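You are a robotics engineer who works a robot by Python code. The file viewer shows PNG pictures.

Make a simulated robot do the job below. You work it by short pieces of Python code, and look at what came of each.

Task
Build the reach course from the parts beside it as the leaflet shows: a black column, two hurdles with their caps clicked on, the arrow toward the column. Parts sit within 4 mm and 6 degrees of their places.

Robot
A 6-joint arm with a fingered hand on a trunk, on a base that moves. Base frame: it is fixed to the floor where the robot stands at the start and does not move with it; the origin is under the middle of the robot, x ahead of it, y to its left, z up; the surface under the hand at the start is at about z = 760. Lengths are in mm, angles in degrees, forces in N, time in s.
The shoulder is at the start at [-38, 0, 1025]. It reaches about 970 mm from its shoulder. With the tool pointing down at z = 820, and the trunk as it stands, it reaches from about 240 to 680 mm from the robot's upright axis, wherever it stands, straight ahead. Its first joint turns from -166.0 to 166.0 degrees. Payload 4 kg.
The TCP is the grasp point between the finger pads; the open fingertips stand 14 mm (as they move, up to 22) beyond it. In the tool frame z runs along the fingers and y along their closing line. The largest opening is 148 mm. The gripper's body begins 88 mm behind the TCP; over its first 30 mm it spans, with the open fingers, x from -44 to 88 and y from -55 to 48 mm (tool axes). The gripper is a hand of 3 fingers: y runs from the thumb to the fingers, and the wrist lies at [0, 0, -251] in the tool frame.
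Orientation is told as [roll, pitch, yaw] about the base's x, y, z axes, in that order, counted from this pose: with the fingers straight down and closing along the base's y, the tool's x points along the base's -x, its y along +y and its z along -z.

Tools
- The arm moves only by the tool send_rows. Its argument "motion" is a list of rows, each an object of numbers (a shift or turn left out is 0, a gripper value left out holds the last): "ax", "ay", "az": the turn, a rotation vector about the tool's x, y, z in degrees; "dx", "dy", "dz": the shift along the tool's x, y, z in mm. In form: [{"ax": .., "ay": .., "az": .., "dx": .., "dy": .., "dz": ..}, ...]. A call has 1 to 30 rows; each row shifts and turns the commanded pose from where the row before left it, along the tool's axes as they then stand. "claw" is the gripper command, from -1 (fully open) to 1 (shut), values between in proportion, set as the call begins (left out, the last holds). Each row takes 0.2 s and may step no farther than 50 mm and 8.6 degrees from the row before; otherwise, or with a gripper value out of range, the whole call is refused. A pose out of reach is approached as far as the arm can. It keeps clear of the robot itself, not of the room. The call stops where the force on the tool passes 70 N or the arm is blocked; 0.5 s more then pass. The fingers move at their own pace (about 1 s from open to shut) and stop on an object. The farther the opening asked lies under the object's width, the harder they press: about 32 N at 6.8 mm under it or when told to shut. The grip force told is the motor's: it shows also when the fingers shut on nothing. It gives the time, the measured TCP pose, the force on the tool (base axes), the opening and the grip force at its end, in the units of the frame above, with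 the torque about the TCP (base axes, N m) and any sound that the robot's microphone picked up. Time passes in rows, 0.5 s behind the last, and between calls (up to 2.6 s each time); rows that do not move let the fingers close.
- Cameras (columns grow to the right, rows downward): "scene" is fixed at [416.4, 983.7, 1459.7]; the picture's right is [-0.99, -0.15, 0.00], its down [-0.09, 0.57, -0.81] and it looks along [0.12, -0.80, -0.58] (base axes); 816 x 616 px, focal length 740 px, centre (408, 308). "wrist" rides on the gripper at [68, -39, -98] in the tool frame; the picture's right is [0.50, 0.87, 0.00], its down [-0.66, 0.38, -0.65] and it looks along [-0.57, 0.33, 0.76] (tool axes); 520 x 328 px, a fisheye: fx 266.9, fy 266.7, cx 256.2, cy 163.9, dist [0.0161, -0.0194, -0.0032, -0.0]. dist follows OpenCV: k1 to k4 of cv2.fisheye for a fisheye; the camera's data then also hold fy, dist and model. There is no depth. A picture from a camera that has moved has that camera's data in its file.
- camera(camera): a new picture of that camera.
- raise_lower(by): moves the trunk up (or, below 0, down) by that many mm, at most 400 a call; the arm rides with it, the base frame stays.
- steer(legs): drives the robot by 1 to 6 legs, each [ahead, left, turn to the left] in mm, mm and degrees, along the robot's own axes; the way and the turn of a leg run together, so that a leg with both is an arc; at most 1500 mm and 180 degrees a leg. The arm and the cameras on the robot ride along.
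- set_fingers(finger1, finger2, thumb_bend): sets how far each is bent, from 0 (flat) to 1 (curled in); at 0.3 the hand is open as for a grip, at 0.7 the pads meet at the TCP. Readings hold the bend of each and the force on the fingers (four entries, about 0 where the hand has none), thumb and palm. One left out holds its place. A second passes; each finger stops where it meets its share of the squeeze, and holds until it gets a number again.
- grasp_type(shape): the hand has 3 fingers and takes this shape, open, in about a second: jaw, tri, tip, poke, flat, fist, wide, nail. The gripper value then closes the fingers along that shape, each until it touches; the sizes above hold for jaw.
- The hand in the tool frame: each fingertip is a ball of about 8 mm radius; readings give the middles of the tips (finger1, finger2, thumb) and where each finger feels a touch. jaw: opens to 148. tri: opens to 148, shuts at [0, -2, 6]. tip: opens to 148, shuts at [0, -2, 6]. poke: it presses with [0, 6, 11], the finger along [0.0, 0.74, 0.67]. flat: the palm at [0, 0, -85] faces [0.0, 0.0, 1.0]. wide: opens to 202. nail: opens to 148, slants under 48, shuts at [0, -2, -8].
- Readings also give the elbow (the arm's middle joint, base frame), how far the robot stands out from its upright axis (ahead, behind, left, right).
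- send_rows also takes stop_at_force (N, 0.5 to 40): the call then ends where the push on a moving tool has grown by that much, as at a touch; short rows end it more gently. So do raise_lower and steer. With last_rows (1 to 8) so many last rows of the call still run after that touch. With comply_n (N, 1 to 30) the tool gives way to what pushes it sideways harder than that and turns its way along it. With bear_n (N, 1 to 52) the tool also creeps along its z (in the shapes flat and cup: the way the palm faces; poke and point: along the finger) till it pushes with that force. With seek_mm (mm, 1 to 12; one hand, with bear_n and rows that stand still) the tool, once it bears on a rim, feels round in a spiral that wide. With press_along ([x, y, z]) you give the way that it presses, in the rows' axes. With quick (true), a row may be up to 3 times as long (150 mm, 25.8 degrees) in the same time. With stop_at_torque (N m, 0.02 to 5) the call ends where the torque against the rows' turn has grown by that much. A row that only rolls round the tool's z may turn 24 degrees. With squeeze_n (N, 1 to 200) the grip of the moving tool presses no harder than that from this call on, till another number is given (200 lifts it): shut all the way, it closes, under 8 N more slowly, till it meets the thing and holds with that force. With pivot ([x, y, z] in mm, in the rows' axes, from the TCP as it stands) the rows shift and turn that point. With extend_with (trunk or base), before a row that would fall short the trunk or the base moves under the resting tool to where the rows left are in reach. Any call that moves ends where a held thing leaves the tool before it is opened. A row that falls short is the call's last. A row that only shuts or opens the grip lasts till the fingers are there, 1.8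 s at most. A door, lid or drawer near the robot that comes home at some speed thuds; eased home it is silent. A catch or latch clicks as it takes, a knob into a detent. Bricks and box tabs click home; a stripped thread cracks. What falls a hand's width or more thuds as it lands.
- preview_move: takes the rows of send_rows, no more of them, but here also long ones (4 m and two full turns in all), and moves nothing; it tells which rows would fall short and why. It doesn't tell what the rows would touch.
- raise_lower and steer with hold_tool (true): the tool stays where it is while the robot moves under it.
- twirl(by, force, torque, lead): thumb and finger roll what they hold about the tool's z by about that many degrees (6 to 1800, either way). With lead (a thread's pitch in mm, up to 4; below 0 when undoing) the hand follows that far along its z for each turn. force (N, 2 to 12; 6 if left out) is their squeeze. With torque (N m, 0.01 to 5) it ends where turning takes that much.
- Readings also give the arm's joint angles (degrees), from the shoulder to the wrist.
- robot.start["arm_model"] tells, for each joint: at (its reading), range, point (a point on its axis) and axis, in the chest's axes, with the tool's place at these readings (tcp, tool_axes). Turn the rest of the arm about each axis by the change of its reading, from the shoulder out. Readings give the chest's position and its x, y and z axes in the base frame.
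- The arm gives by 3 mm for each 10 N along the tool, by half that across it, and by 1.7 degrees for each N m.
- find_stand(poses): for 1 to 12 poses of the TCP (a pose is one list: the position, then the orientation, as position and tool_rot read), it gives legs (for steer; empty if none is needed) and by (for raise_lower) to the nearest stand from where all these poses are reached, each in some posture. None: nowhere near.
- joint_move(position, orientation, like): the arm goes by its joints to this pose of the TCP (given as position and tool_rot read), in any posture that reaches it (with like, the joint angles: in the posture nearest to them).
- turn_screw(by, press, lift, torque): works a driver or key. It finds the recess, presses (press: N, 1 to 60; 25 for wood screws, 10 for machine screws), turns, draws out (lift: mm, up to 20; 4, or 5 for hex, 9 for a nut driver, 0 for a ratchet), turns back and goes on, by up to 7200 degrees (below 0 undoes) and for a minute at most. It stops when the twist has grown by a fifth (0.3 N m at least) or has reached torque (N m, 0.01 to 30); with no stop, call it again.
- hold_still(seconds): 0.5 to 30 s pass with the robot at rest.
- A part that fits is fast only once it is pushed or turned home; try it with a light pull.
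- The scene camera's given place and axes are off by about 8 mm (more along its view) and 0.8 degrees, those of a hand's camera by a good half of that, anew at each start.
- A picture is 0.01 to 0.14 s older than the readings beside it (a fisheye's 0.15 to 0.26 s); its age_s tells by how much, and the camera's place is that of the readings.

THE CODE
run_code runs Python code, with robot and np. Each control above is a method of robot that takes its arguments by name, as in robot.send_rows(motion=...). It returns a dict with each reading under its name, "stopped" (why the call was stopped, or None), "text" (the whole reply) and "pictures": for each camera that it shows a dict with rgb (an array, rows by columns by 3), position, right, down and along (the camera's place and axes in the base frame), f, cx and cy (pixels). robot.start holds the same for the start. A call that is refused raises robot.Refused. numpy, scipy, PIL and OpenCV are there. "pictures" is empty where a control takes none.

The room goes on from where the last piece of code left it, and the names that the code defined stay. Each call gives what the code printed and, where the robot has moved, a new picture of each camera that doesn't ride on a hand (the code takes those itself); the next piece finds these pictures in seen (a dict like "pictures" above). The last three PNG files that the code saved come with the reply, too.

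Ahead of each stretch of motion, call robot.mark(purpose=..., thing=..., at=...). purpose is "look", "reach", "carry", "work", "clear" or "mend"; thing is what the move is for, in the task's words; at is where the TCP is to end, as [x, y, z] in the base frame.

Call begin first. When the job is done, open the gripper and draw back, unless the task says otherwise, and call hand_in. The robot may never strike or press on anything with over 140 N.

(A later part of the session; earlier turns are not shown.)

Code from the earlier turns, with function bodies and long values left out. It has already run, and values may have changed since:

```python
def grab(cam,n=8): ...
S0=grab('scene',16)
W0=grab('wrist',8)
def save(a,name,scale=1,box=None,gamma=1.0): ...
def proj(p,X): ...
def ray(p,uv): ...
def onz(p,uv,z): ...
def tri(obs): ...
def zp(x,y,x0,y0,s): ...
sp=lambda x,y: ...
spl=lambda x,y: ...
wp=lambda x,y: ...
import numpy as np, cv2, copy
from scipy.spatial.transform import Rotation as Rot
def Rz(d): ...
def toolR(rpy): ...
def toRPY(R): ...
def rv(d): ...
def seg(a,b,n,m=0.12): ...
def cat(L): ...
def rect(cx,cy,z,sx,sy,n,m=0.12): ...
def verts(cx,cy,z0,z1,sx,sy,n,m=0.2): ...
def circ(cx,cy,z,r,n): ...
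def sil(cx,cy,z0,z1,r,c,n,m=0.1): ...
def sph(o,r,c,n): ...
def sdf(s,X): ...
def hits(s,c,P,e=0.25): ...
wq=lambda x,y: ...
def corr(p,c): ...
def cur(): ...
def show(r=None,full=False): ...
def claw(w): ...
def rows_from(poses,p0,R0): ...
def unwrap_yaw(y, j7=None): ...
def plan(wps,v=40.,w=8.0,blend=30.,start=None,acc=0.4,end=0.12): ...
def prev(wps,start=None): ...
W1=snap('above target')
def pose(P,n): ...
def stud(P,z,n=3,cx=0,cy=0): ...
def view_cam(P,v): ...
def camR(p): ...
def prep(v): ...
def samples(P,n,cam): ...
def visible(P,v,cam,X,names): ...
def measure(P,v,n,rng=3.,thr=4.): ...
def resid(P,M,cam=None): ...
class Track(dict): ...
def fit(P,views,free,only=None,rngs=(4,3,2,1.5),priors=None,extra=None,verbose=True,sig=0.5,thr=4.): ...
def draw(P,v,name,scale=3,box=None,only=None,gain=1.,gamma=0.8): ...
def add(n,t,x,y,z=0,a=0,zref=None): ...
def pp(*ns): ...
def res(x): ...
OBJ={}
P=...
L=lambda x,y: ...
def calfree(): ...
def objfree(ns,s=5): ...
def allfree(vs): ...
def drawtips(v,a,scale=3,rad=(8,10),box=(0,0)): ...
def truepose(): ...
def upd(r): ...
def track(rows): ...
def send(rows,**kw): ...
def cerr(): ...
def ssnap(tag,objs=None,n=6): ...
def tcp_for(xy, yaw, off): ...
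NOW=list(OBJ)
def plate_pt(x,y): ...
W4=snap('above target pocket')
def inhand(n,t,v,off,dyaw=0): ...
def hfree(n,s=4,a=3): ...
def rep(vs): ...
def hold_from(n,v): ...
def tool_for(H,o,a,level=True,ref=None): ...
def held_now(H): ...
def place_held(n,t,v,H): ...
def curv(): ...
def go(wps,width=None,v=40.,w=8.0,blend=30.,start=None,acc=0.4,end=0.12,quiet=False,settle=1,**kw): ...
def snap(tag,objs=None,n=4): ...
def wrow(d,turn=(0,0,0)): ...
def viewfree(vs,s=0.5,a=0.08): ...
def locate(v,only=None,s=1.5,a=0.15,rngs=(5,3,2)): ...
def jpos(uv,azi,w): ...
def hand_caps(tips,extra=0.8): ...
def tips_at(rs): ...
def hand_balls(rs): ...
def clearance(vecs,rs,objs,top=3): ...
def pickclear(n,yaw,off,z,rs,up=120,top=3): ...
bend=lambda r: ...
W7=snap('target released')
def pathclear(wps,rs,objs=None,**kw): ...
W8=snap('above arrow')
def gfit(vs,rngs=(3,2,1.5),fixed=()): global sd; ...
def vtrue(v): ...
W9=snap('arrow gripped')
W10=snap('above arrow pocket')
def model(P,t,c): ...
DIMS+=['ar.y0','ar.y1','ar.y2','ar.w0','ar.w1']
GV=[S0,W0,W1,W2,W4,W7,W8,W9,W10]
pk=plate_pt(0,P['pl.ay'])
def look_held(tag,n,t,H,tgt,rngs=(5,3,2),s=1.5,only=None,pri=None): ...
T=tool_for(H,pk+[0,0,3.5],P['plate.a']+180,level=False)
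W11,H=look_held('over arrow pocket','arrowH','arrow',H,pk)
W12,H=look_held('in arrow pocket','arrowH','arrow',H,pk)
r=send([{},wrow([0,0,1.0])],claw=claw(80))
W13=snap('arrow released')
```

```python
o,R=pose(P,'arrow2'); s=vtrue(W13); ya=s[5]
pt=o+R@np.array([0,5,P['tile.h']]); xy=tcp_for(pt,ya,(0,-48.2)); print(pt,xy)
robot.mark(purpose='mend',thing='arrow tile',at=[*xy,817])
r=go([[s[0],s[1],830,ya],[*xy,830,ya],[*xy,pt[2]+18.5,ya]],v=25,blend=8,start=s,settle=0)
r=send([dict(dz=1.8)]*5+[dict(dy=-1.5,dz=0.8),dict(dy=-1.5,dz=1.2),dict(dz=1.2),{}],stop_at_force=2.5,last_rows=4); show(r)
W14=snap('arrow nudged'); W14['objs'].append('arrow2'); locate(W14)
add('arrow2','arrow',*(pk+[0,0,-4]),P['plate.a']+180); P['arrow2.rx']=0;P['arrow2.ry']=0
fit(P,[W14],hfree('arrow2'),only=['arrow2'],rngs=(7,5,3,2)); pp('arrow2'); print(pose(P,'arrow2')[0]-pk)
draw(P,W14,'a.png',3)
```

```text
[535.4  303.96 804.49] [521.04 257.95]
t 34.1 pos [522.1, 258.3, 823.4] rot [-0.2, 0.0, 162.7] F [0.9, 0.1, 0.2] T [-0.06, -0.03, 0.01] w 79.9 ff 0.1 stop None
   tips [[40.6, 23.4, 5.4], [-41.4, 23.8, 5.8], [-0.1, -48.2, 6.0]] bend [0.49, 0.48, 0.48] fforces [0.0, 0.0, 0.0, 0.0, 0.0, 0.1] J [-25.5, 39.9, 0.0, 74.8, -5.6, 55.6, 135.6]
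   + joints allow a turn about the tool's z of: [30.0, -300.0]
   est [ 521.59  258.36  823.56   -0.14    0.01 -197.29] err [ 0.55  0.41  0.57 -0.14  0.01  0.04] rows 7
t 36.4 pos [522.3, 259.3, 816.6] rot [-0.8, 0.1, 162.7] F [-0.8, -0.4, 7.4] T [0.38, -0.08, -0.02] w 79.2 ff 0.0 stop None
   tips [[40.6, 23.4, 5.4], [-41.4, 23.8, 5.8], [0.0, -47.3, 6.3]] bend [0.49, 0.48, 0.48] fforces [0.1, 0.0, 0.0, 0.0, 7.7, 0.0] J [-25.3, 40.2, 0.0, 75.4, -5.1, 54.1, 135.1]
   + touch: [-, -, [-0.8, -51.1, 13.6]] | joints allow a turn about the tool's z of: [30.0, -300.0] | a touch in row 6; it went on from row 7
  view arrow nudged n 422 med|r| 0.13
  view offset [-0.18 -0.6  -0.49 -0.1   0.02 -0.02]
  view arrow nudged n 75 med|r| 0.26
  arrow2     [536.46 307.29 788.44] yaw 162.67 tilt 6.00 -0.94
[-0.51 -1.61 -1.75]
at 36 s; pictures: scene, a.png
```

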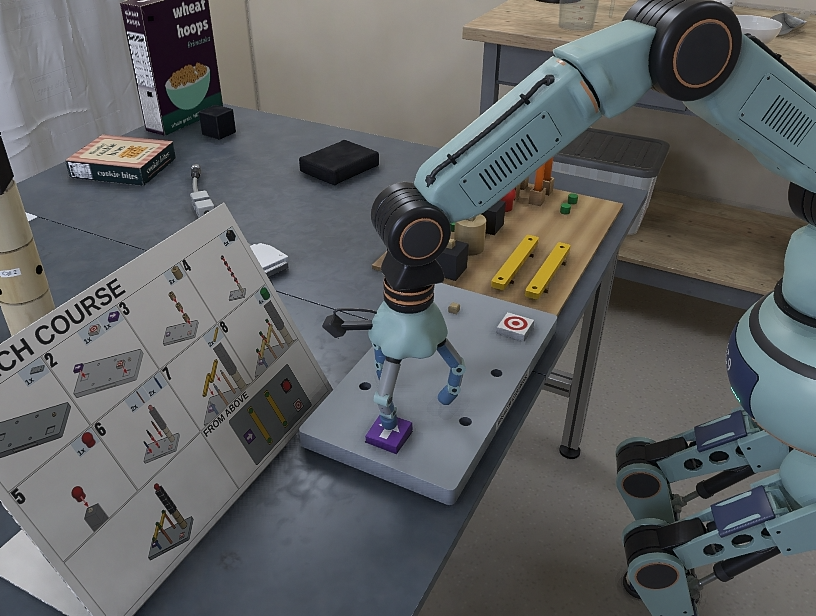

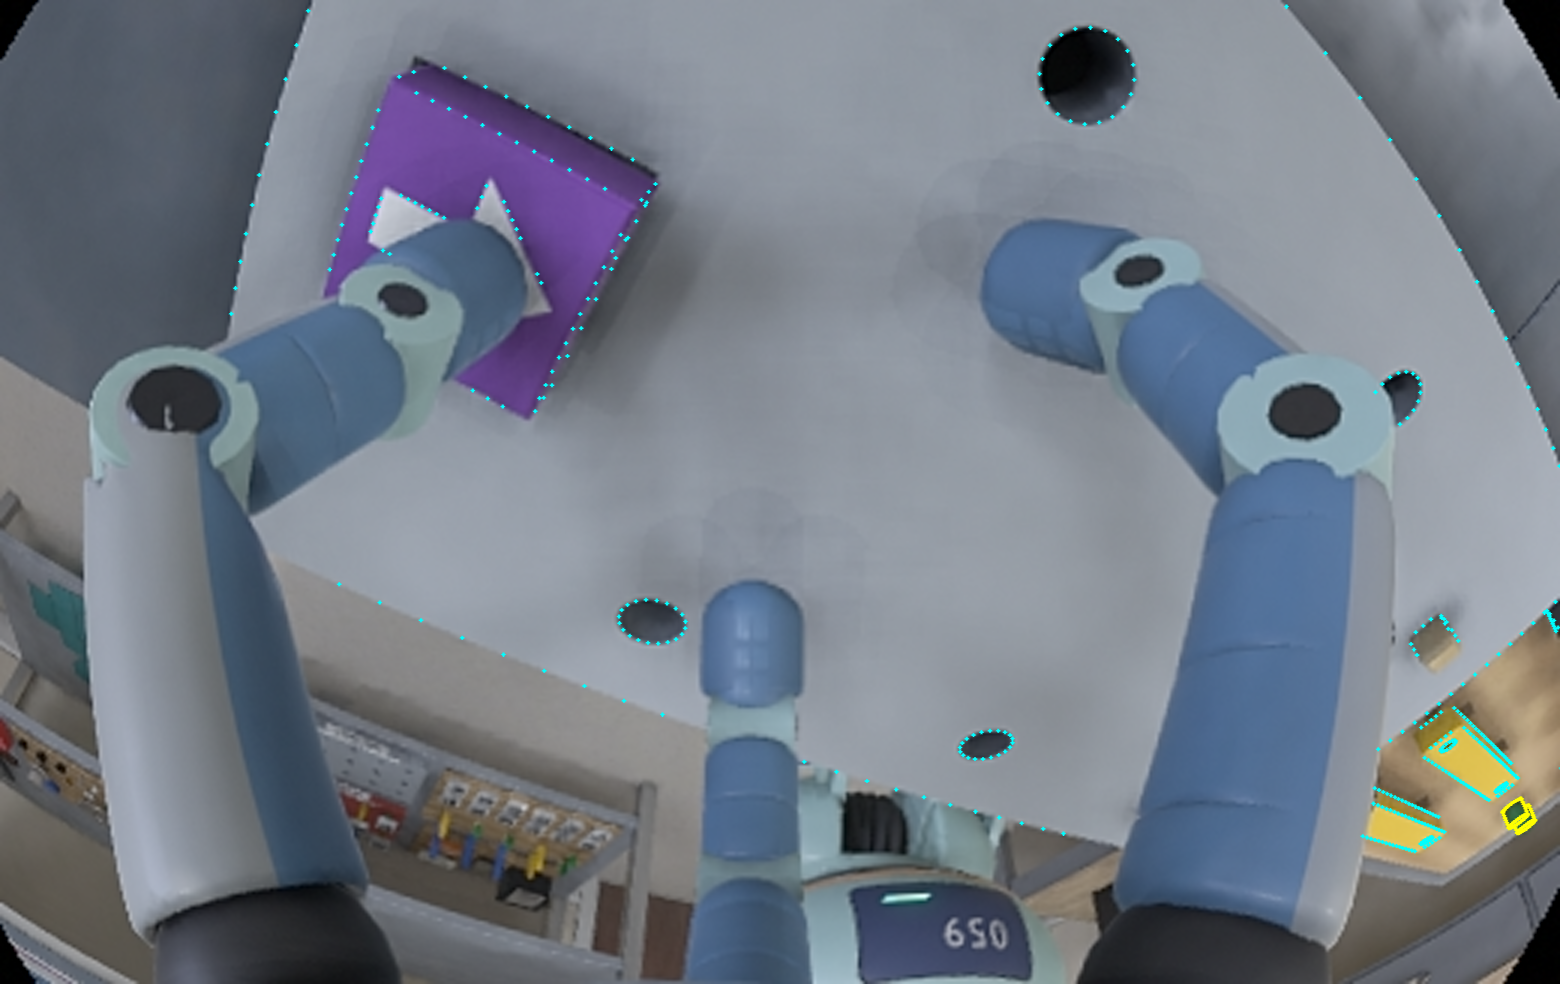

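```python
r=send([dict(dy=-1.5)]*3+[{},{}]); show(r)
W14=snap('arrow nudged2'); W14['objs'].append('arrow2'); locate(W14)
add('arrow2','arrow',*(pk+[0,0,-4]),P['plate.a']+180); P['arrow2.rx']=0;P['arrow2.ry']=0
fit(P,[W14],hfree('arrow2'),only=['arrow2'],rngs=(7,5,3,2)); pp('arrow2'); print(pose(P,'arrow2')[0]-pk)
draw(P,W14,'a.png',6,(60,0,300,170))
```

```text
t 37.5 pos [522.1, 262.5, 815.1] rot [-0.6, 0.0, 162.7] F [-0.9, -0.5, 5.3] T [0.24, -0.05, -0.01] w 79.5 ff 0.0 stop None
   tips [[40.6, 23.4, 5.4], [-41.4, 23.8, 5.8], [0.3, -47.9, 5.7]] bend [0.49, 0.48, 0.49] fforces [0.1, 0.0, 0.1, 0.0, 5.2, 0.1] J [-25.6, 40.9, 0.0, 74.5, -5.2, 54.6, 135.5]
   + mean force: [-0.83, -1.47, 6.07] | touch: [-, -, [-0.1, -52.0, 13.4]] | joints allow a turn about the tool's z of: [30.0, -300.0]
  view arrow nudged2 n 415 med|r| 0.13
  view offset [ 0.07  0.5  -0.18  0.02 -0.01 -0.02]
  view arrow nudged2 n 70 med|r| 0.24
  arrow2     [537.52 309.1  786.36] yaw 162.33 tilt 0.88 0.51
[ 0.56  0.19 -3.83]
at 38 s; pictures: scene, a.png
```

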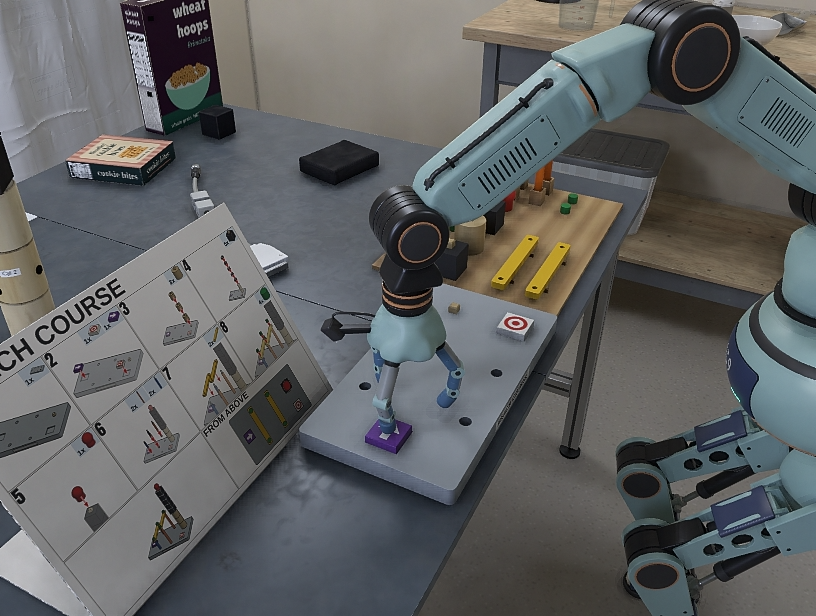

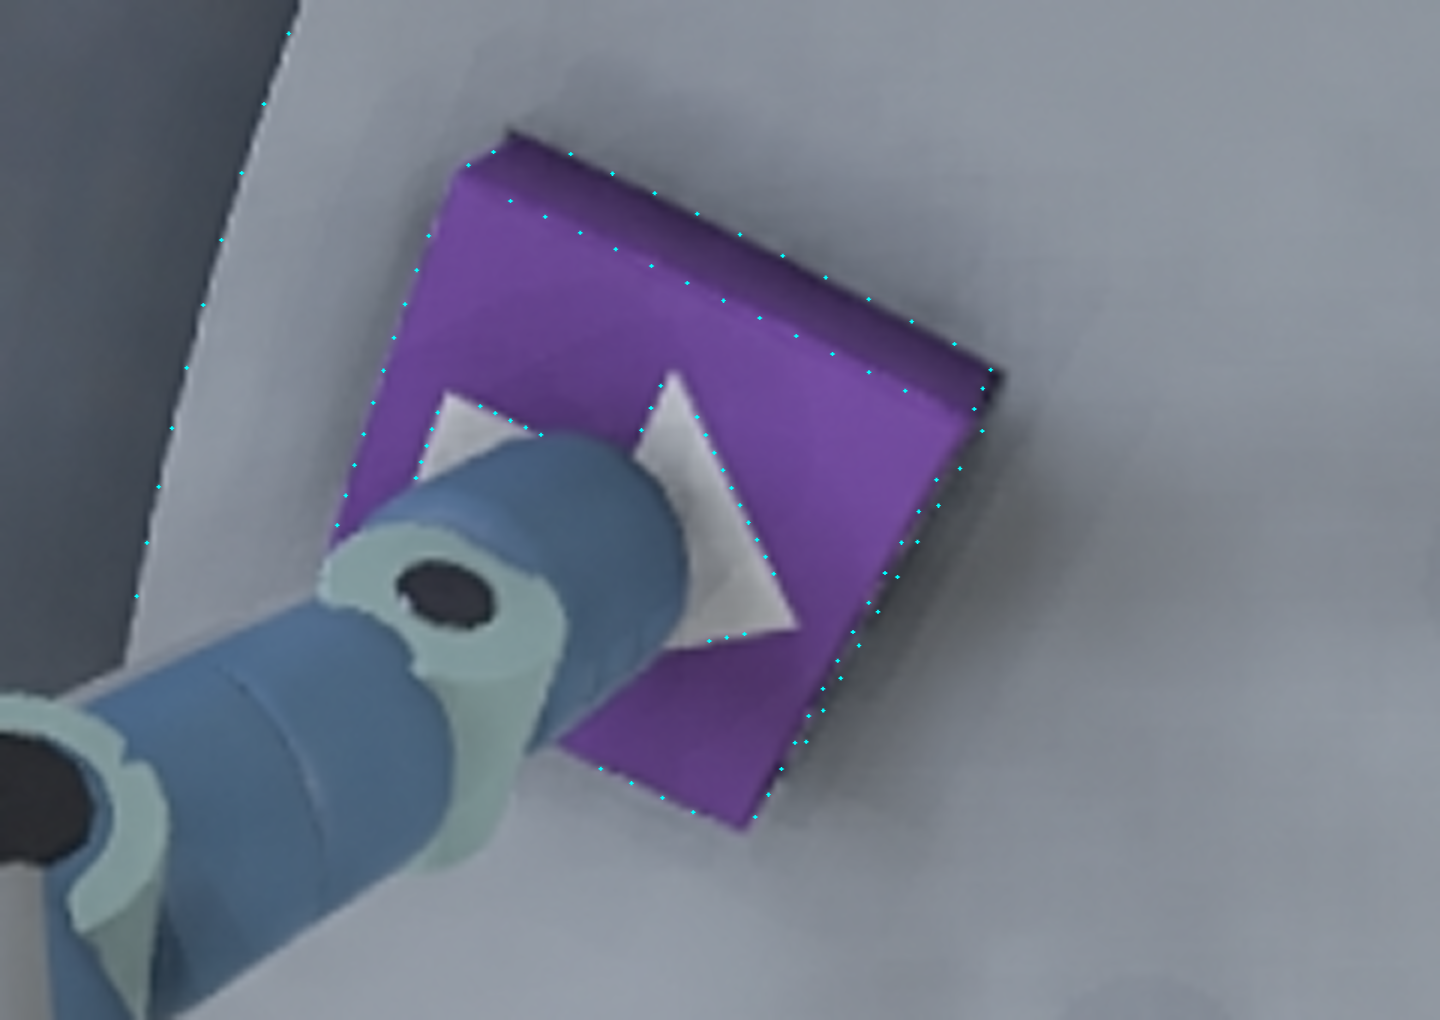

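```python
NOW.append('arrow2'); P['arrow2.rx']=0;P['arrow2.ry']=0
keep=list(NOW)
for n in('cylF','cylBack','cylFar'):
    print(n,[(y,pickclear(n,y,(0,0),P['zb']+59.2-14+6,43,top=1)[0][0]) for y in range(-260,60,10)]); NOW.remove(n)
for n in('cubeFR','cubeFL','cubeMid','cubeBack','cubeFar'):
    print(n,[(round(y),pickclear(n,y,(0,9),P['zb']+49.4-13+6,46,top=1)[0]) for y in -18.4+np.array([-180,-90,0,90])]); NOW.remove(n)
print('knob',[(y,pickclear('knob',y,(0,0),P['zb']+31+4,35,top=1)[0][0]) for y in range(-260,60,10)])
NOW[:]=keep
```

```text
cylF [(-260, 5.4), (-250, 5.8), (-240, 7.4), (-230, 10.4), (-220, 13.8), (-210, 11.6), (-200, 9.2), (-190, 0.8), (-180, -5.3), (-170, -7.2), (-160, -6.4), (-150, -1.5), (-140, 5.4), (-130, 5.9), (-120, 7.4), (-110, 10.4), (-100, 8.1), (-90, 6.2), (-80, 5.4), (-70, 0.8), (-60, -5.3), (-50, -7.2), (-40, -6.4), (-30, -1.5), (-20, 6.4), (-10, 11.2), (0, 13.0), (10, 12.0), (20, 8.1), (30, 6.2), (40, 5.4), (50, 5.8)]
cylBack [(-260, 5.5), (-250, 6.0), (-240, 7.5), (-230, 10.5), (-220, 13.7), (-210, 11.5), (-200, 10.6), (-190, 11.0), (-180, 12.8), (-170, 12.1), (-160, 8.2), (-150, 6.3), (-140, 5.5), (-130, 6.0), (-120, 7.5), (-110, 10.5), (-100, 8.1), (-90, 6.2), (-80, 5.3), (-70, 5.7), (-60, 7.2), (-50, 10.2), (-40, 14.0), (-30, 11.8), (-20, 10.9), (-10, 11.4), (0, 13.2), (10, 12.0), (20, 8.1), (30, 6.2), (40, 5.3), (50, 5.7)]
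cylFar [(-260, 5.1), (-250, 5.6), (-240, 7.2), (-230, 10.1), (-220, 12.5), (-210, 11.3), (-200, 10.4), (-190, 10.9), (-180, 12.7), (-170, 11.7), (-160, 7.9), (-150, 6.0), (-140, 5.1), (-130, 5.6), (-120, 7.2), (-110, 10.1), (-100, 7.9), (-90, 6.0), (-80, 5.1), (-70, 5.6), (-60, 7.2), (-50, 10.1), (-40, 13.5), (-30, 11.3), (-20, 6.2), (-10, 5.5), (0, 11.9), (10, 11.4), (20, 7.9), (30, 6.0), (40, 5.1), (50, 5.6)]
cubeFR [(-198, (0.7, 'f1', 'cubeFL')), (-108, (27.1, 'th', 'barA')), (-18, (0.6, 'f2', 'cubeFL')), (72, (-7.5, 'th', 'cubeFL'))]
cubeFL [(-198, (108.5, 'f2', 'cap4')), (-108, (92.4, 'f2', 'cap4')), (-18, (75.0, 'th', 'cap4')), (72, (80.1, 'f1', 'cap4'))]
cubeMid [(-198, (0.6, 'f1', 'cubeBack')), (-108, (18.6, 'f2', 'knob')), (-18, (0.6, 'f2', 'cubeBack')), (72, (-7.5, 'th', 'cubeBack'))]
cubeBack [(-198, (13.9, 'f2', 'cap3')), (-108, (24.5, 'th', 'cap3')), (-18, (16.9, 'f1', 'cap4')), (72, (13.2, 'f2', 'cap4'))]
cubeFar [(-198, (6.7, 'f2', 'bl2')), (-108, (1.8, 'th', 'bl2')), (-18, (9.4, 'f1', 'bl1')), (72, (39.5, 'palm', 'bl2'))]
knob [(-260, -12.7), (-250, -15.6), (-240, -6.1), (-230, -1.7), (-220, 1.0), (-210, 3.5), (-200, 1.5), (-190, -0.5), (-180, -4.1), (-170, 0.2), (-160, -0.5), (-150, -4.7), (-140, -12.7), (-130, -15.6), (-120, -6.1), (-110, -1.7), (-100, 1.0), (-90, 3.5), (-80, 1.5), (-70, -0.6), (-60, -4.2), (-50, 0.2), (-40, 0.5), (-30, -3.2), (-20, -12.7), (-10, -15.6), (0, -18.0), (10, -10.5), (20, 1.0), (30, 3.5), (40, 1.5), (50, -0.5)]
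at 38 s; pictures: none, as the robot has not moved
```

```python
YC=P['plate.a']-90
o=pose(P,'cylF')[0]; c=vtrue(W14)
wps=[[c[0],c[1],880,c[5]],[o[0],o[1],885,YC],[o[0],o[1],858,YC]]
print(pathclear(wps,43,blend=[35,25]))
robot.mark(purpose='reach',thing='first wooden cylinder',at=[o[0],o[1],821])
rows,Q=plan(wps,blend=[35,25],start=c)
r=send(rows[:1]); r=send(rows[1:]+[{}],claw=claw(71)) if False else r
```

```text
[(4.4, 'th', 'arrow2'), (17.6, 'f2', 'cylF'), (33.4, 'f1', 'cubeFR')]
at 38 s; pictures: scene
```

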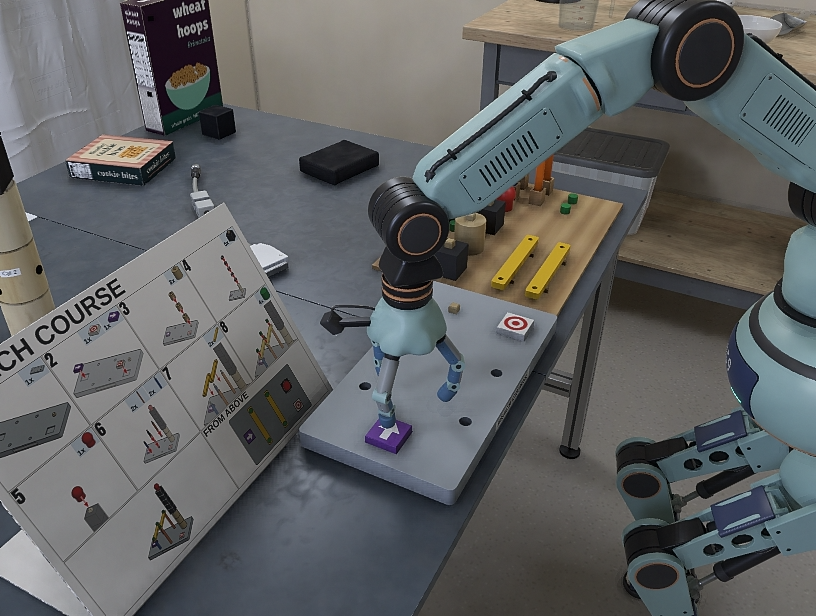

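```python
show()
r=go(wps,blend=[35,25],width=71)
V=snap('above cylF'); locate(V); draw(P,V,'a.png',3); GV.append(V)
```

```text
t 38.1 pos [522.9, 262.6, 826.1] rot [0.0, -0.1, 162.7] F [0.4, 1.1, 0.3] T [-0.02, -0.02, -0.01] w 81.1 ff 0.1 stop None
   tips [[40.6, 23.4, 5.4], [-41.4, 23.8, 5.8], [0.0, -49.4, 5.7]] bend [0.49, 0.48, 0.48] fforces [0.0, 0.1, 0.1, 0.0, 0.0, 0.0] J [-25.8, 40.1, 0.0, 74.0, -5.6, 56.2, 135.8]
   + joints allow a turn about the tool's z of: [30.0, -300.0]
t 42.0 pos [480.2, -215.9, 857.8] rot [0.2, 0.1, -108.6] F [0.2, 0.4, -1.0] T [0.01, -0.02, 0.0] w 70.8 ff 0.0 stop None
   tips [[37.1, 21.2, 5.6], [-37.2, 20.7, 5.4], [-0.2, -42.7, 6.0]] bend [0.51, 0.51, 0.51] fforces [0.0, 0.1, 0.1, 0.1, 0.0, 0.1] J [23.6, 28.9, 0.0, 89.3, 5.5, 51.8, -8.2]
   + joints allow a turn about the tool's z of: [180.0, -160.0]
   est [ 479.69 -215.45  857.81    0.21    0.07 -108.54] err [ 0.6  -1.3  -0.19  0.21  0.07 -0.14] rows 17
  view above cylF n 884 med|r| 0.20
  view offset [-0.91  0.68  1.16  0.01 -0.05  0.17]
at 42 s; pictures: scene, a.png
```

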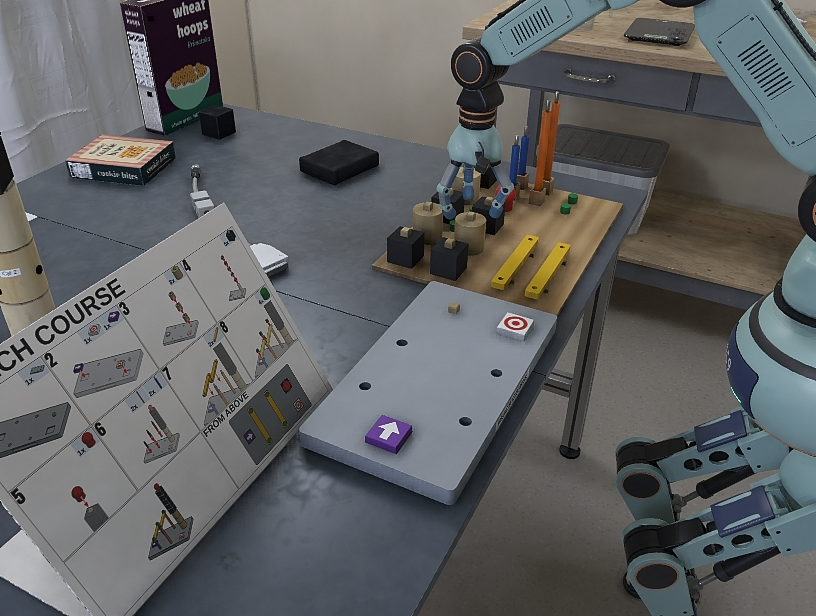

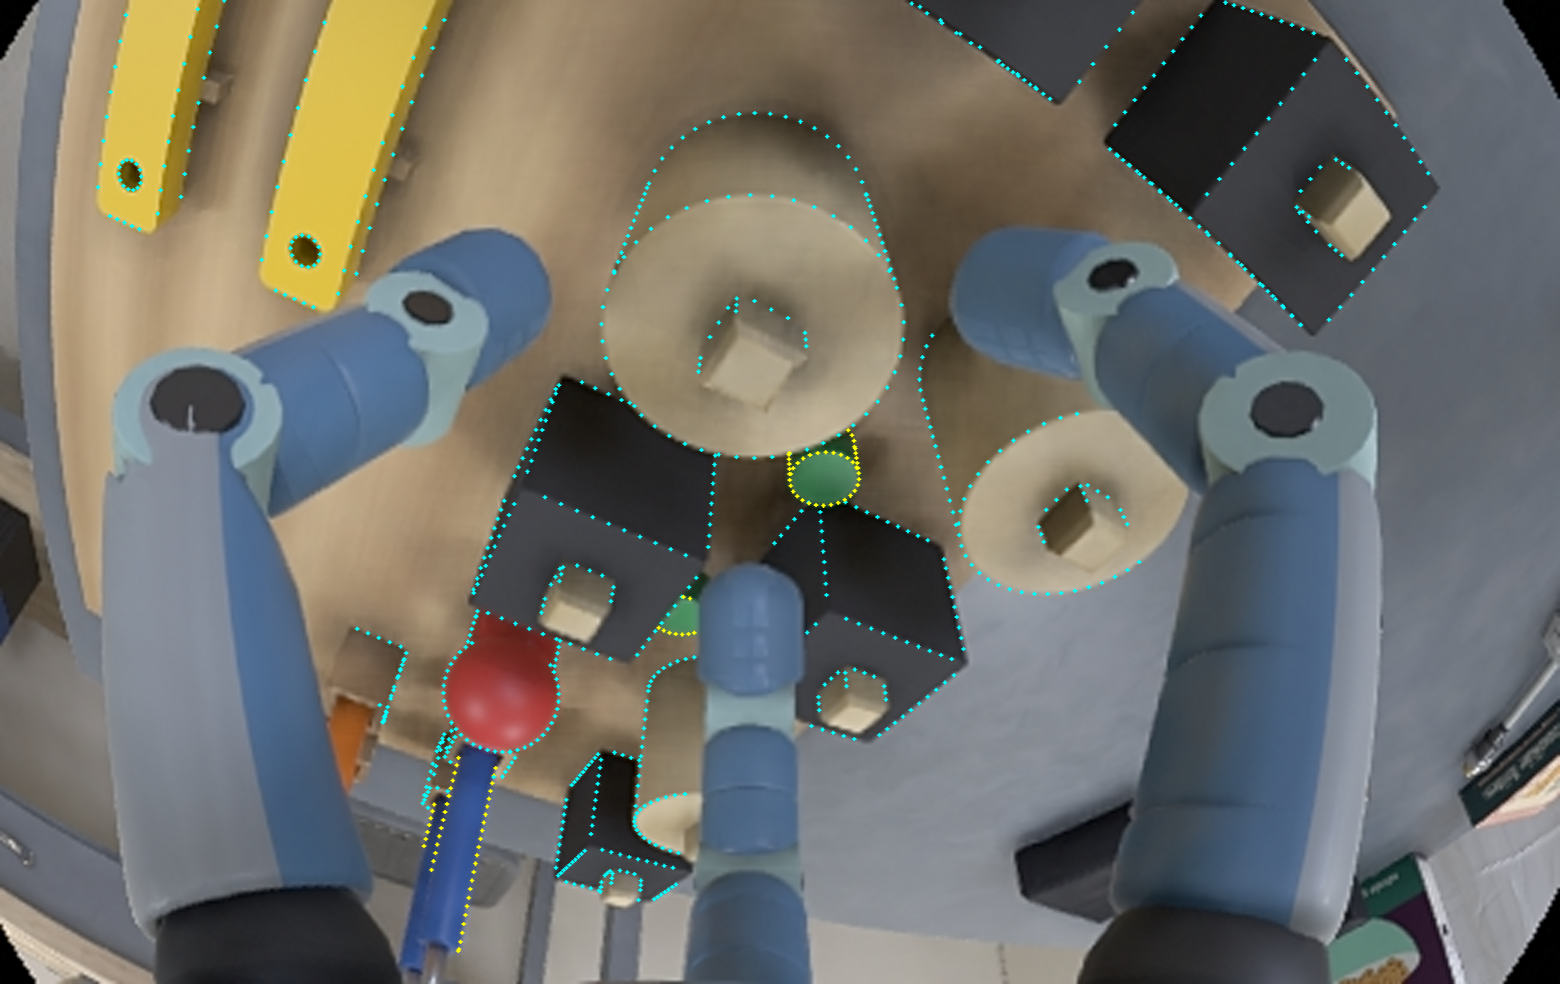

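```python
def stud(P,z,n=3,cx=0,cy=0):
    s=P['stud.s'];h=P['stud.h'];h0=P['stud.h0'];t=P['stud.t']
    return [verts(cx,cy,z,z+h0,s,s,n,0.25),rect(cx,cy,z,s,s,5,0.2),rect(cx,cy,z+h,t,t,5,0.2)],[('box',cx,cy,z,z+h0,s,s),('box',cx,cy,z,z+h,t,t)]
P['stud.h']=12.;P['stud.h0']=9.;P['stud.t']=11.; DIMS+=['stud.t']
GV=[S0,W0,W1,W4,W7,W8,W9,W10,W13,V]; W13['skip']=('arrow2',)
gfit(GV,(3,2,1.5)); pp('plate','cylF','cylBack','cylFar','cubeFR','cubeMid')
draw(P,V,'a.png',6,(170,20,420,260))
```

```text
view S0 n 2259 med|r| 0.13
  view start n 1859 med|r| 0.13
  view above target n 1300 med|r| 0.12
  view above target pocket n 447 med|r| 0.09
  view target released n 380 med|r| 0.12
  view above arrow n 1076 med|r| 0.11
  view arrow gripped n 563 med|r| 0.13
  view above arrow pocket n 447 med|r| 0.13
  view arrow released n 435 med|r| 0.12
  view above cylF n 1029 med|r| 0.17
{'cs0': (2.78, 0.9), 'cs3': (0.55, 0.03), 'cw0': (2.35, 0.28), 'cw3': (0.19, 0.03), 'cs1': (-7.6, 0.57), 'cs4': (0.21, 0.04), 'cw1': (3.93, 0.3), 'cw4': (0.39, 0.04), 'cs2': (6.59, 1.06), 'cs5': (-0.32, 0.03), 'cw2': (2.76, 0.35), 'cw5': (-0.41, 0.04), 'zb': (769.63, 0.31), 'zbar': (777.59, 0.32)}
{'stud.s': 13.88, 'stud.h': 12.25, 'tile.s': 43.37, 'tile.h': 15.66, 'tg.r1': 5.85, 'tg.r2': 11.8, 'tg.r3': 17.56, 'cube.s': 49.17, 'cube.h': 49.4, 'cyl.r': 27.86, 'cyl.h': 59.27, 'knob.r': 16.72, 'knob.h': 31.21, 'knob.R': 20.69, 'cap.r': 9.73, 'cap.h': 15.07, 'post.r': 7.91, 'orange.h': 191.41, 'blue.h': 111.56, 'pin.r': 3.94, 'pin.h': 22.01, 'hold.s': 25.76, 'hold.h': 29.54, 'bar.l': 179.87, 'bar.w': 23.79, 'bar.h': 11.51, 'bar.d': 150.02, 'bar.r': 4.41, 'pl.w': 219.71, 'pl.l': 399.99, 'pl.sx': 40.07, 'pl.sy': -135.09, 'pl.tx': -61.99, 'pl.ty': -134.95, 'pl.ay': 154.77, 'pl.p': 45.81, 'pl.y1': -25.14, 'pl.y2':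 84.87, 'pl.hr': 8.2, 'ar.y0': -16.16, 'ar.y1': -0.17, 'ar.y2': 17.48, 'ar.w0': 5.22, 'ar.w1': 15.36, 'stud.t': 11.52}
start [-0.15  0.09  0.35  0.02 -0.03  0.03]
above target [ 0.08  0.56 -0.66 -0.01  0.07 -0.03]
above target pocket [ 0.56  0.2   0.35 -0.1  -0.05 -0.01]
target released [-0.27 -0.15 -0.53 -0.06  0.03 -0.02]
above arrow [ 0.19  0.11  0.56  0.08  0.04 -0.02]
arrow gripped [-0.06 -0.77 -0.38  0.05 -0.03 -0.  ]
above arrow pocket [ 0.02 -0.48 -0.49  0.02  0.01 -0.06]
arrow released [-0.1   0.24 -0.11 -0.06  0.   -0.01]
above cylF [-0.25  0.25  0.92  0.   -0.    0.14]
  plate      [488.26 161.91 790.18] yaw -18.38 tilt 0.00 0.00
  cylF       [ 479.24 -214.41  769.63] yaw -19.01 tilt 0.00 0.00
  cylBack    [ 559.94 -241.29  769.63] yaw -18.12 tilt 0.00 0.00
  cylFar     [ 503.02 -412.08  769.63] yaw -18.19 tilt 0.00 0.00
  cubeFR     [ 507.52 -129.22  769.63] yaw -18.66 tilt 0.00 0.00
  cubeMid    [ 450.74 -299.93  769.63] yaw -18.50 tilt 0.00 0.00
at 42 s; pictures: a.png
```

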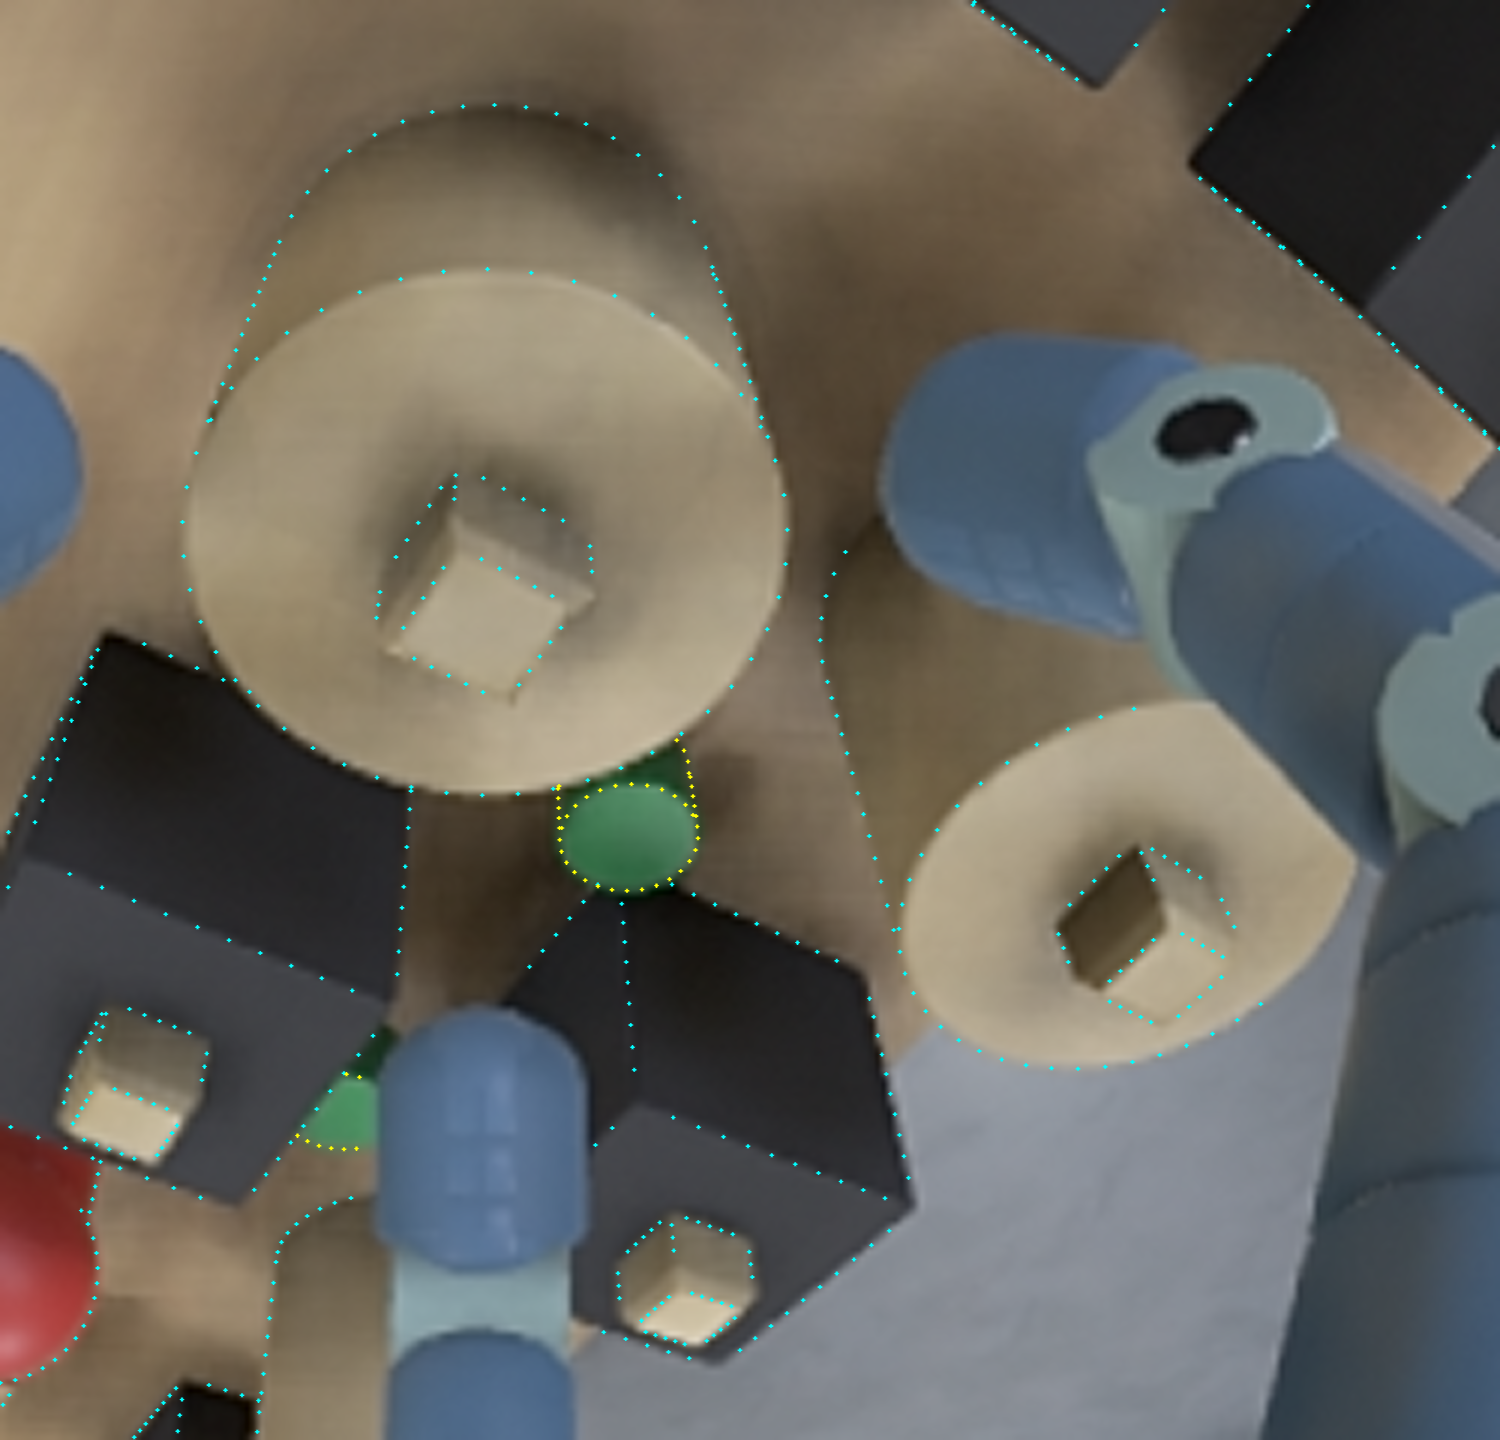

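```python
def grip(n):
    r=send([{}],claw=1,squeeze_n=n)
    for i in range(3):
        if r['finger_force']>0.8*n: break
        r=send([{},{}],claw=1,squeeze_n=n)
    show(r); return r
def descend(n,V,yaw,off,z,v=25):
    s=vtrue(V); xy=tcp_for(pose(P,n)[0],yaw,off); zm=s[2]-min(14,(s[2]-z)/3)
    r=go([[*xy,zm,yaw],[*xy,z,yaw]],v=v,blend=6,start=s,settle=0)
    assert not r['stopped'] and np.linalg.norm(r['contact_force'])<4
def held_guess(n):
    v=curv(); Rt=toolR(v[3:]); o,R=pose(P,n); return Rt.T@(o-v[:3]),Rt.T@R
descend('cylF',V,YC,(0,0),821); H=held_guess('cylF'); print(H[0])
r=grip(22); NOW.remove('cylF')
COL=plate_pt(P['pl.sx'],P['pl.sy']); print(COL)
```

```text
t 43.1 pos [478.6, -214.3, 820.8] rot [-0.1, -0.2, -108.4] F [-1.1, -0.4, 0.1] T [0.02, -0.02, 0.03] w 70.8 ff 0.1 stop None
   tips [[37.1, 21.2, 5.6], [-37.2, 20.7, 5.4], [-0.2, -42.7, 6.0]] bend [0.51, 0.51, 0.51] fforces [0.1, 0.0, 0.0, 0.1, 0.0, 0.1] J [23.1, 32.2, 0.0, 90.3, 5.3, 47.9, -7.9]
   + joints allow a turn about the tool's z of: [180.0, -160.0]
   est [ 478.05 -214.33  820.74   -0.16   -0.24 -108.43] err [-1.19  0.09 -0.26 -0.16 -0.24 -0.04] rows 4
[ 0.5  1.3 51.1]
t 44.4 pos [478.6, -214.1, 820.7] rot [-0.1, -0.2, -108.4] F [-0.2, -0.1, -0.5] T [-0.02, 0.0, 0.01] w 51.2 ff 21.9 stop None
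   tips [[28.3, 16.7, 5.4], [-29.3, 16.9, 4.7], [1.1, -31.2, 5.6]] bend [0.57, 0.56, 0.57] fforces [14.7, 14.5, 0.0, 0.0, 15.5, 0.0] J [23.1, 32.1, 0.0, 90.4, 5.3, 47.8, -7.9]
   + mean force: [0.01, -0.01, -0.08] | touch: [[23.9, 14.8, 4.7], [-24.9, 14.1, 4.7], [-0.1, -26.2, 3.7]] | joints allow a turn about the tool's z of: [180.0, -160.0]
[483.68  21.07 790.18]
at 44 s; pictures: scene
```

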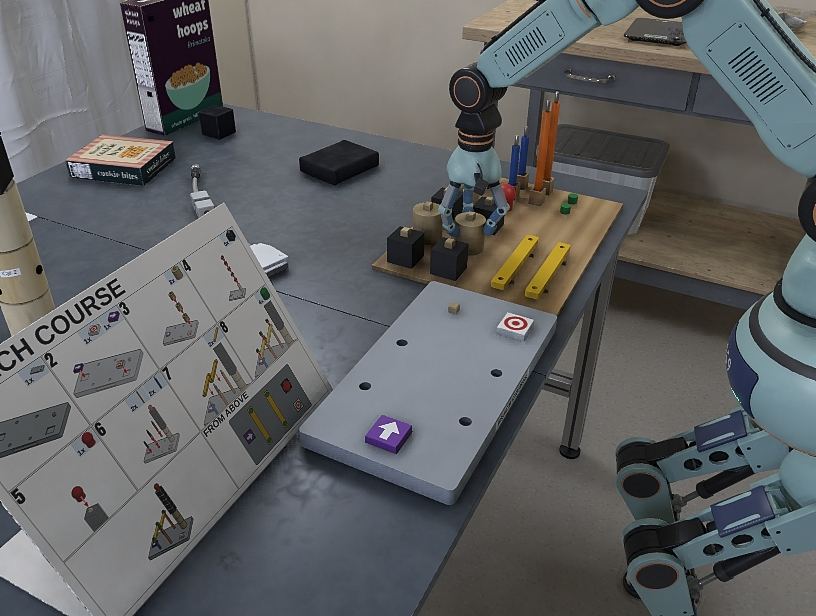

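```python
def heldclear(wps,H,t,objs=None,**kw):
    _,Q=plan(wps,v=6,w=3,acc=1,end=1,**kw); pts=cat(model(P,t,np.array([500.,0,500]))[0])[0]
    if t=='cyl': pts=np.vstack([pts,circ(0,0,0,14,8)[0]])
    if t=='cube': pts=np.vstack([pts,rect(0,0,0,25,25,3)[0]])
    Xt=H[0]+pts@H[1].T; X=np.array([q[:3]+Xt@toolR(q[3:]).T for q in Q]); out=[]
    for n in objs or NOW:
        if OBJ[n]=='plate': continue
        o,R=pose(P,n); so=model(P,OBJ[n],np.array([500.,0,500]))[1]; out.append((round(float(np.min([sdf(s,(X-o)@R) for s in so])),1),n))
    return sorted(out)[:3]
c=curv(); T=tool_for(H,COL+[0,0,19],P['plate.a'],level=False); print(T)
wps=[[c[0],c[1],908,c[5]],[T[0],T[1],908,T[5]],T]
print(pathclear(wps,34,blend=[30,30]),heldclear(wps,H,'cyl',blend=[30,30]))
robot.mark(purpose='carry',thing='first wooden cylinder',at=[T[0],T[1],841])
r=go(wps,blend=[30,30])
V,H=look_held('cyl1 over stud','held','cyl' ,H,COL,rngs=(6,4,3,2),s=2); V['skip']=()
draw(P,V,'a.png',3)
```

```text
[ 482.29   20.99  860.28    0.      0.   -107.8 ]
[(18.2, 'f1', 'cubeFR'), (18.6, 'f2', 'cubeMid'), (36.1, 'f1', 'cubeFL')] [(25.6, 'cubeFR'), (29.3, 'cylBack'), (35.5, 'cap4')]
t 47.2 pos [483.6, 23.6, 861.3] rot [-0.1, 0.1, -108.1] F [-1.0, -0.4, -1.6] T [-0.07, -0.01, 0.01] w 50.9 ff 22.1 stop None
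   tips [[28.3, 16.7, 5.4], [-29.3, 16.9, 4.7], [1.1, -31.2, 5.6]] bend [0.57, 0.56, 0.57] fforces [19.1, 18.7, 0.0, 0.1, 20.3, 0.1] J [-2.6, 22.8, 0.0, 98.5, -0.6, 48.0, 21.0]
   + touch: [[24.7, 14.4, 4.7], [-25.0, 14.2, 4.4], [-0.3, -26.5, 4.1]] | joints allow a turn about the tool's z of: [150.0, -190.0]
   est [ 482.88   23.62  861.48   -0.11    0.08 -108.06] err [ 0.59  2.63  1.2  -0.11  0.08 -0.25] rows 12
  view cyl1 over stud n 722 med|r| 0.19
  view offset [-1.37 -1.72  1.64 -0.07 -0.03  0.07]
  view cyl1 over stud n 109 med|r| 0.22
  held       [482.85  21.54 811.92] yaw -17.98 tilt 0.46 0.47
  off target [-0.83  0.47 21.75] in tool [ 0.06  1.45 51.2 ]
at 47 s; pictures: scene, a.png
```

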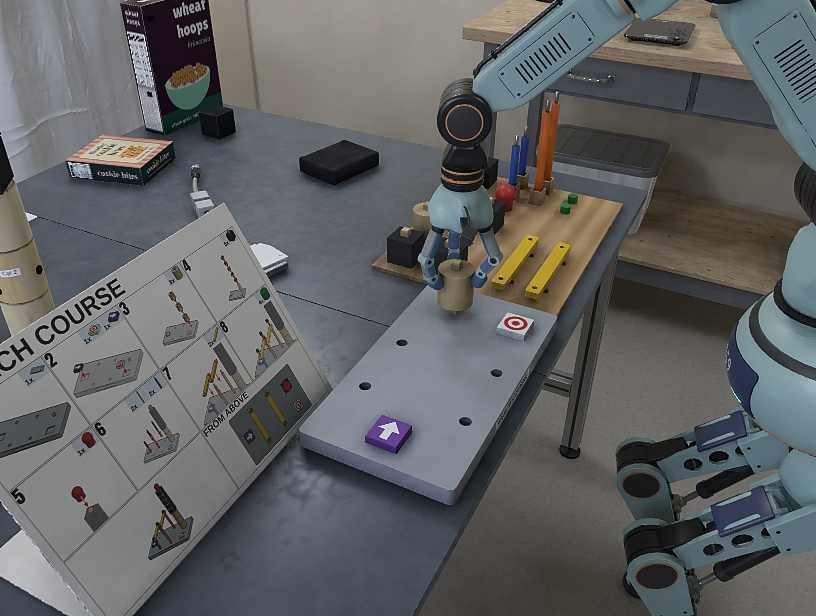

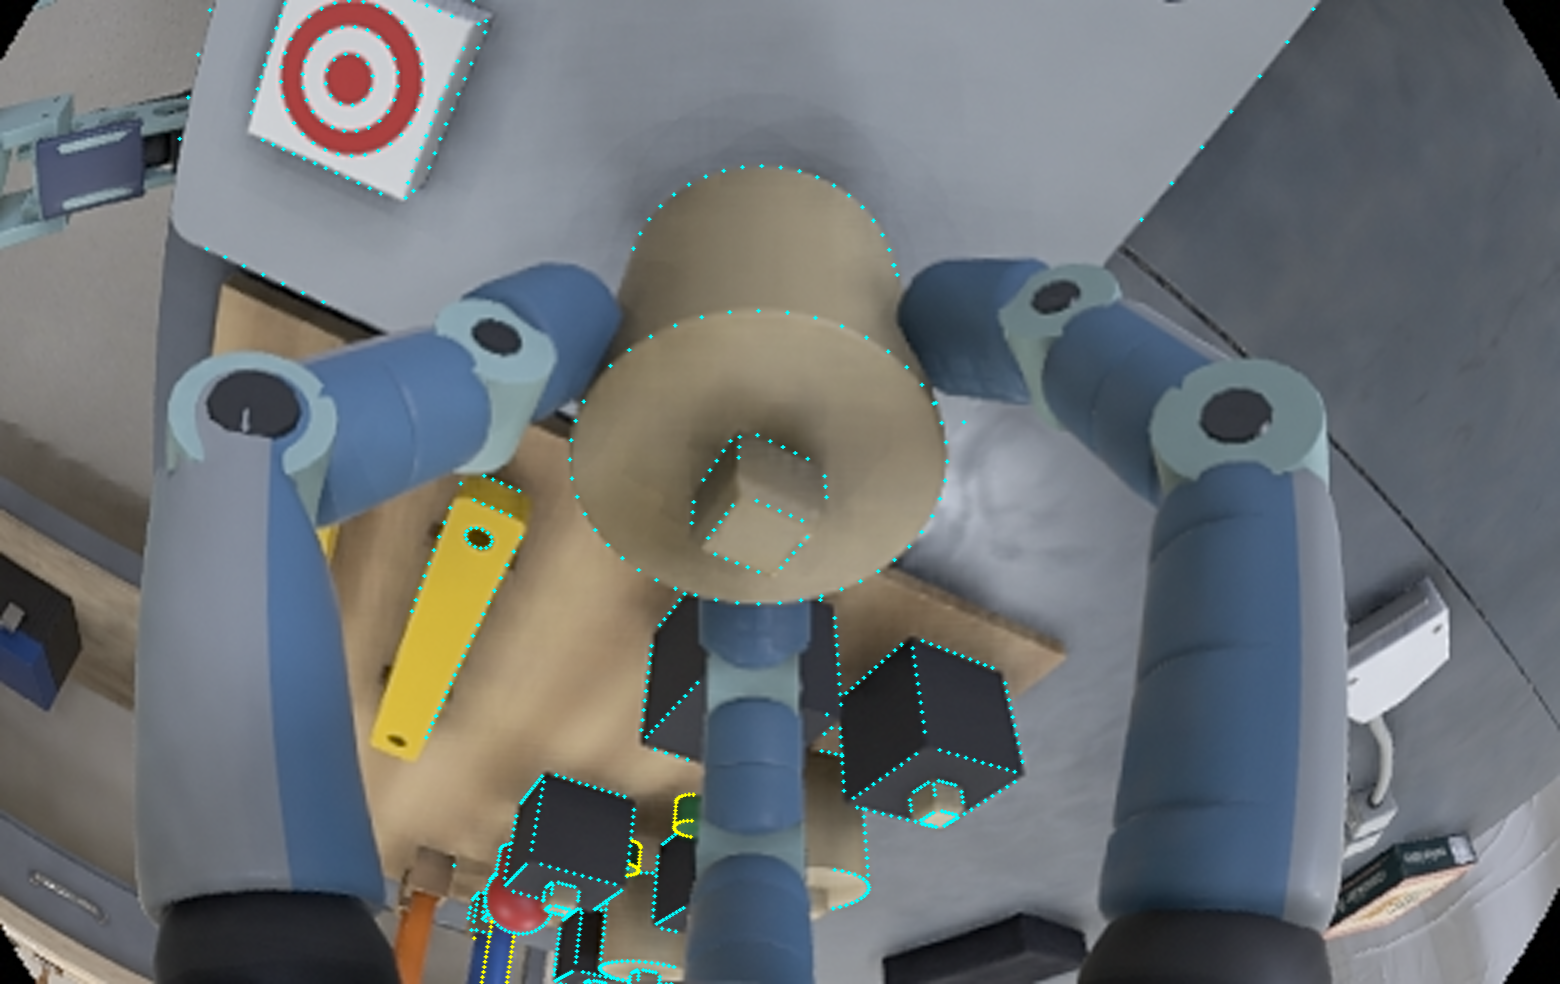

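```python
W7['skip']=(); fit(P,[W7],{'target2.x':2,'target2.y':2,'target2.z':2,'target2.a':2},only=['target2'],rngs=(3,2)); pp('target2'); W7['skip']=('target2',)
locate(V)
r=upd(robot.hold_still(seconds=0.5)); show(r)
V,H=look_held('cyl1 over stud b','held','cyl' ,H,COL,rngs=(6,4,3,2),s=2); print(vtrue(V))
```

```text
view target released n 120 med|r| 0.17
  target2    [386.59  53.44 786.07] yaw -18.83 tilt -0.39 0.22
  view cyl1 over stud n 721 med|r| 0.13
  view offset [-1.68 -0.75  2.55  0.01 -0.03  0.11]
t 47.7 pos [483.6, 23.5, 861.5] rot [-0.1, 0.0, -107.6] F [-0.2, 0.6, 0.0] T [0.0, 0.02, 0.0] w 50.9 ff 22.0 stop None
   tips [[28.3, 16.7, 5.4], [-29.3, 16.9, 4.7], [1.1, -31.2, 5.6]] bend [0.57, 0.56, 0.57] fforces [19.1, 18.7, 0.0, 0.0, 20.3, 0.1] J [-2.6, 22.8, 0.0, 98.5, -0.6, 48.0, 20.6]
   + mean force: [0.0, -0.28, -0.77] | touch: [[25.3, 13.9, 5.4], [-24.7, 13.8, 5.2], [0.3, -25.8, 4.8]]
  view cyl1 over stud b n 734 med|r| 0.14
  view offset [-1.84 -0.41  0.22  0.14 -0.05 -0.35]
  view cyl1 over stud b n 109 med|r| 0.19
  held       [482.7   22.59 810.6 ] yaw -17.59 tilt 0.60 0.44
  off target [-0.98  1.52 20.43] in tool [ 0.07  1.44 51.18]
[ 481.28   22.8   861.79   -0.03    0.18 -107.94]
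at 48 s; pictures: scene
```

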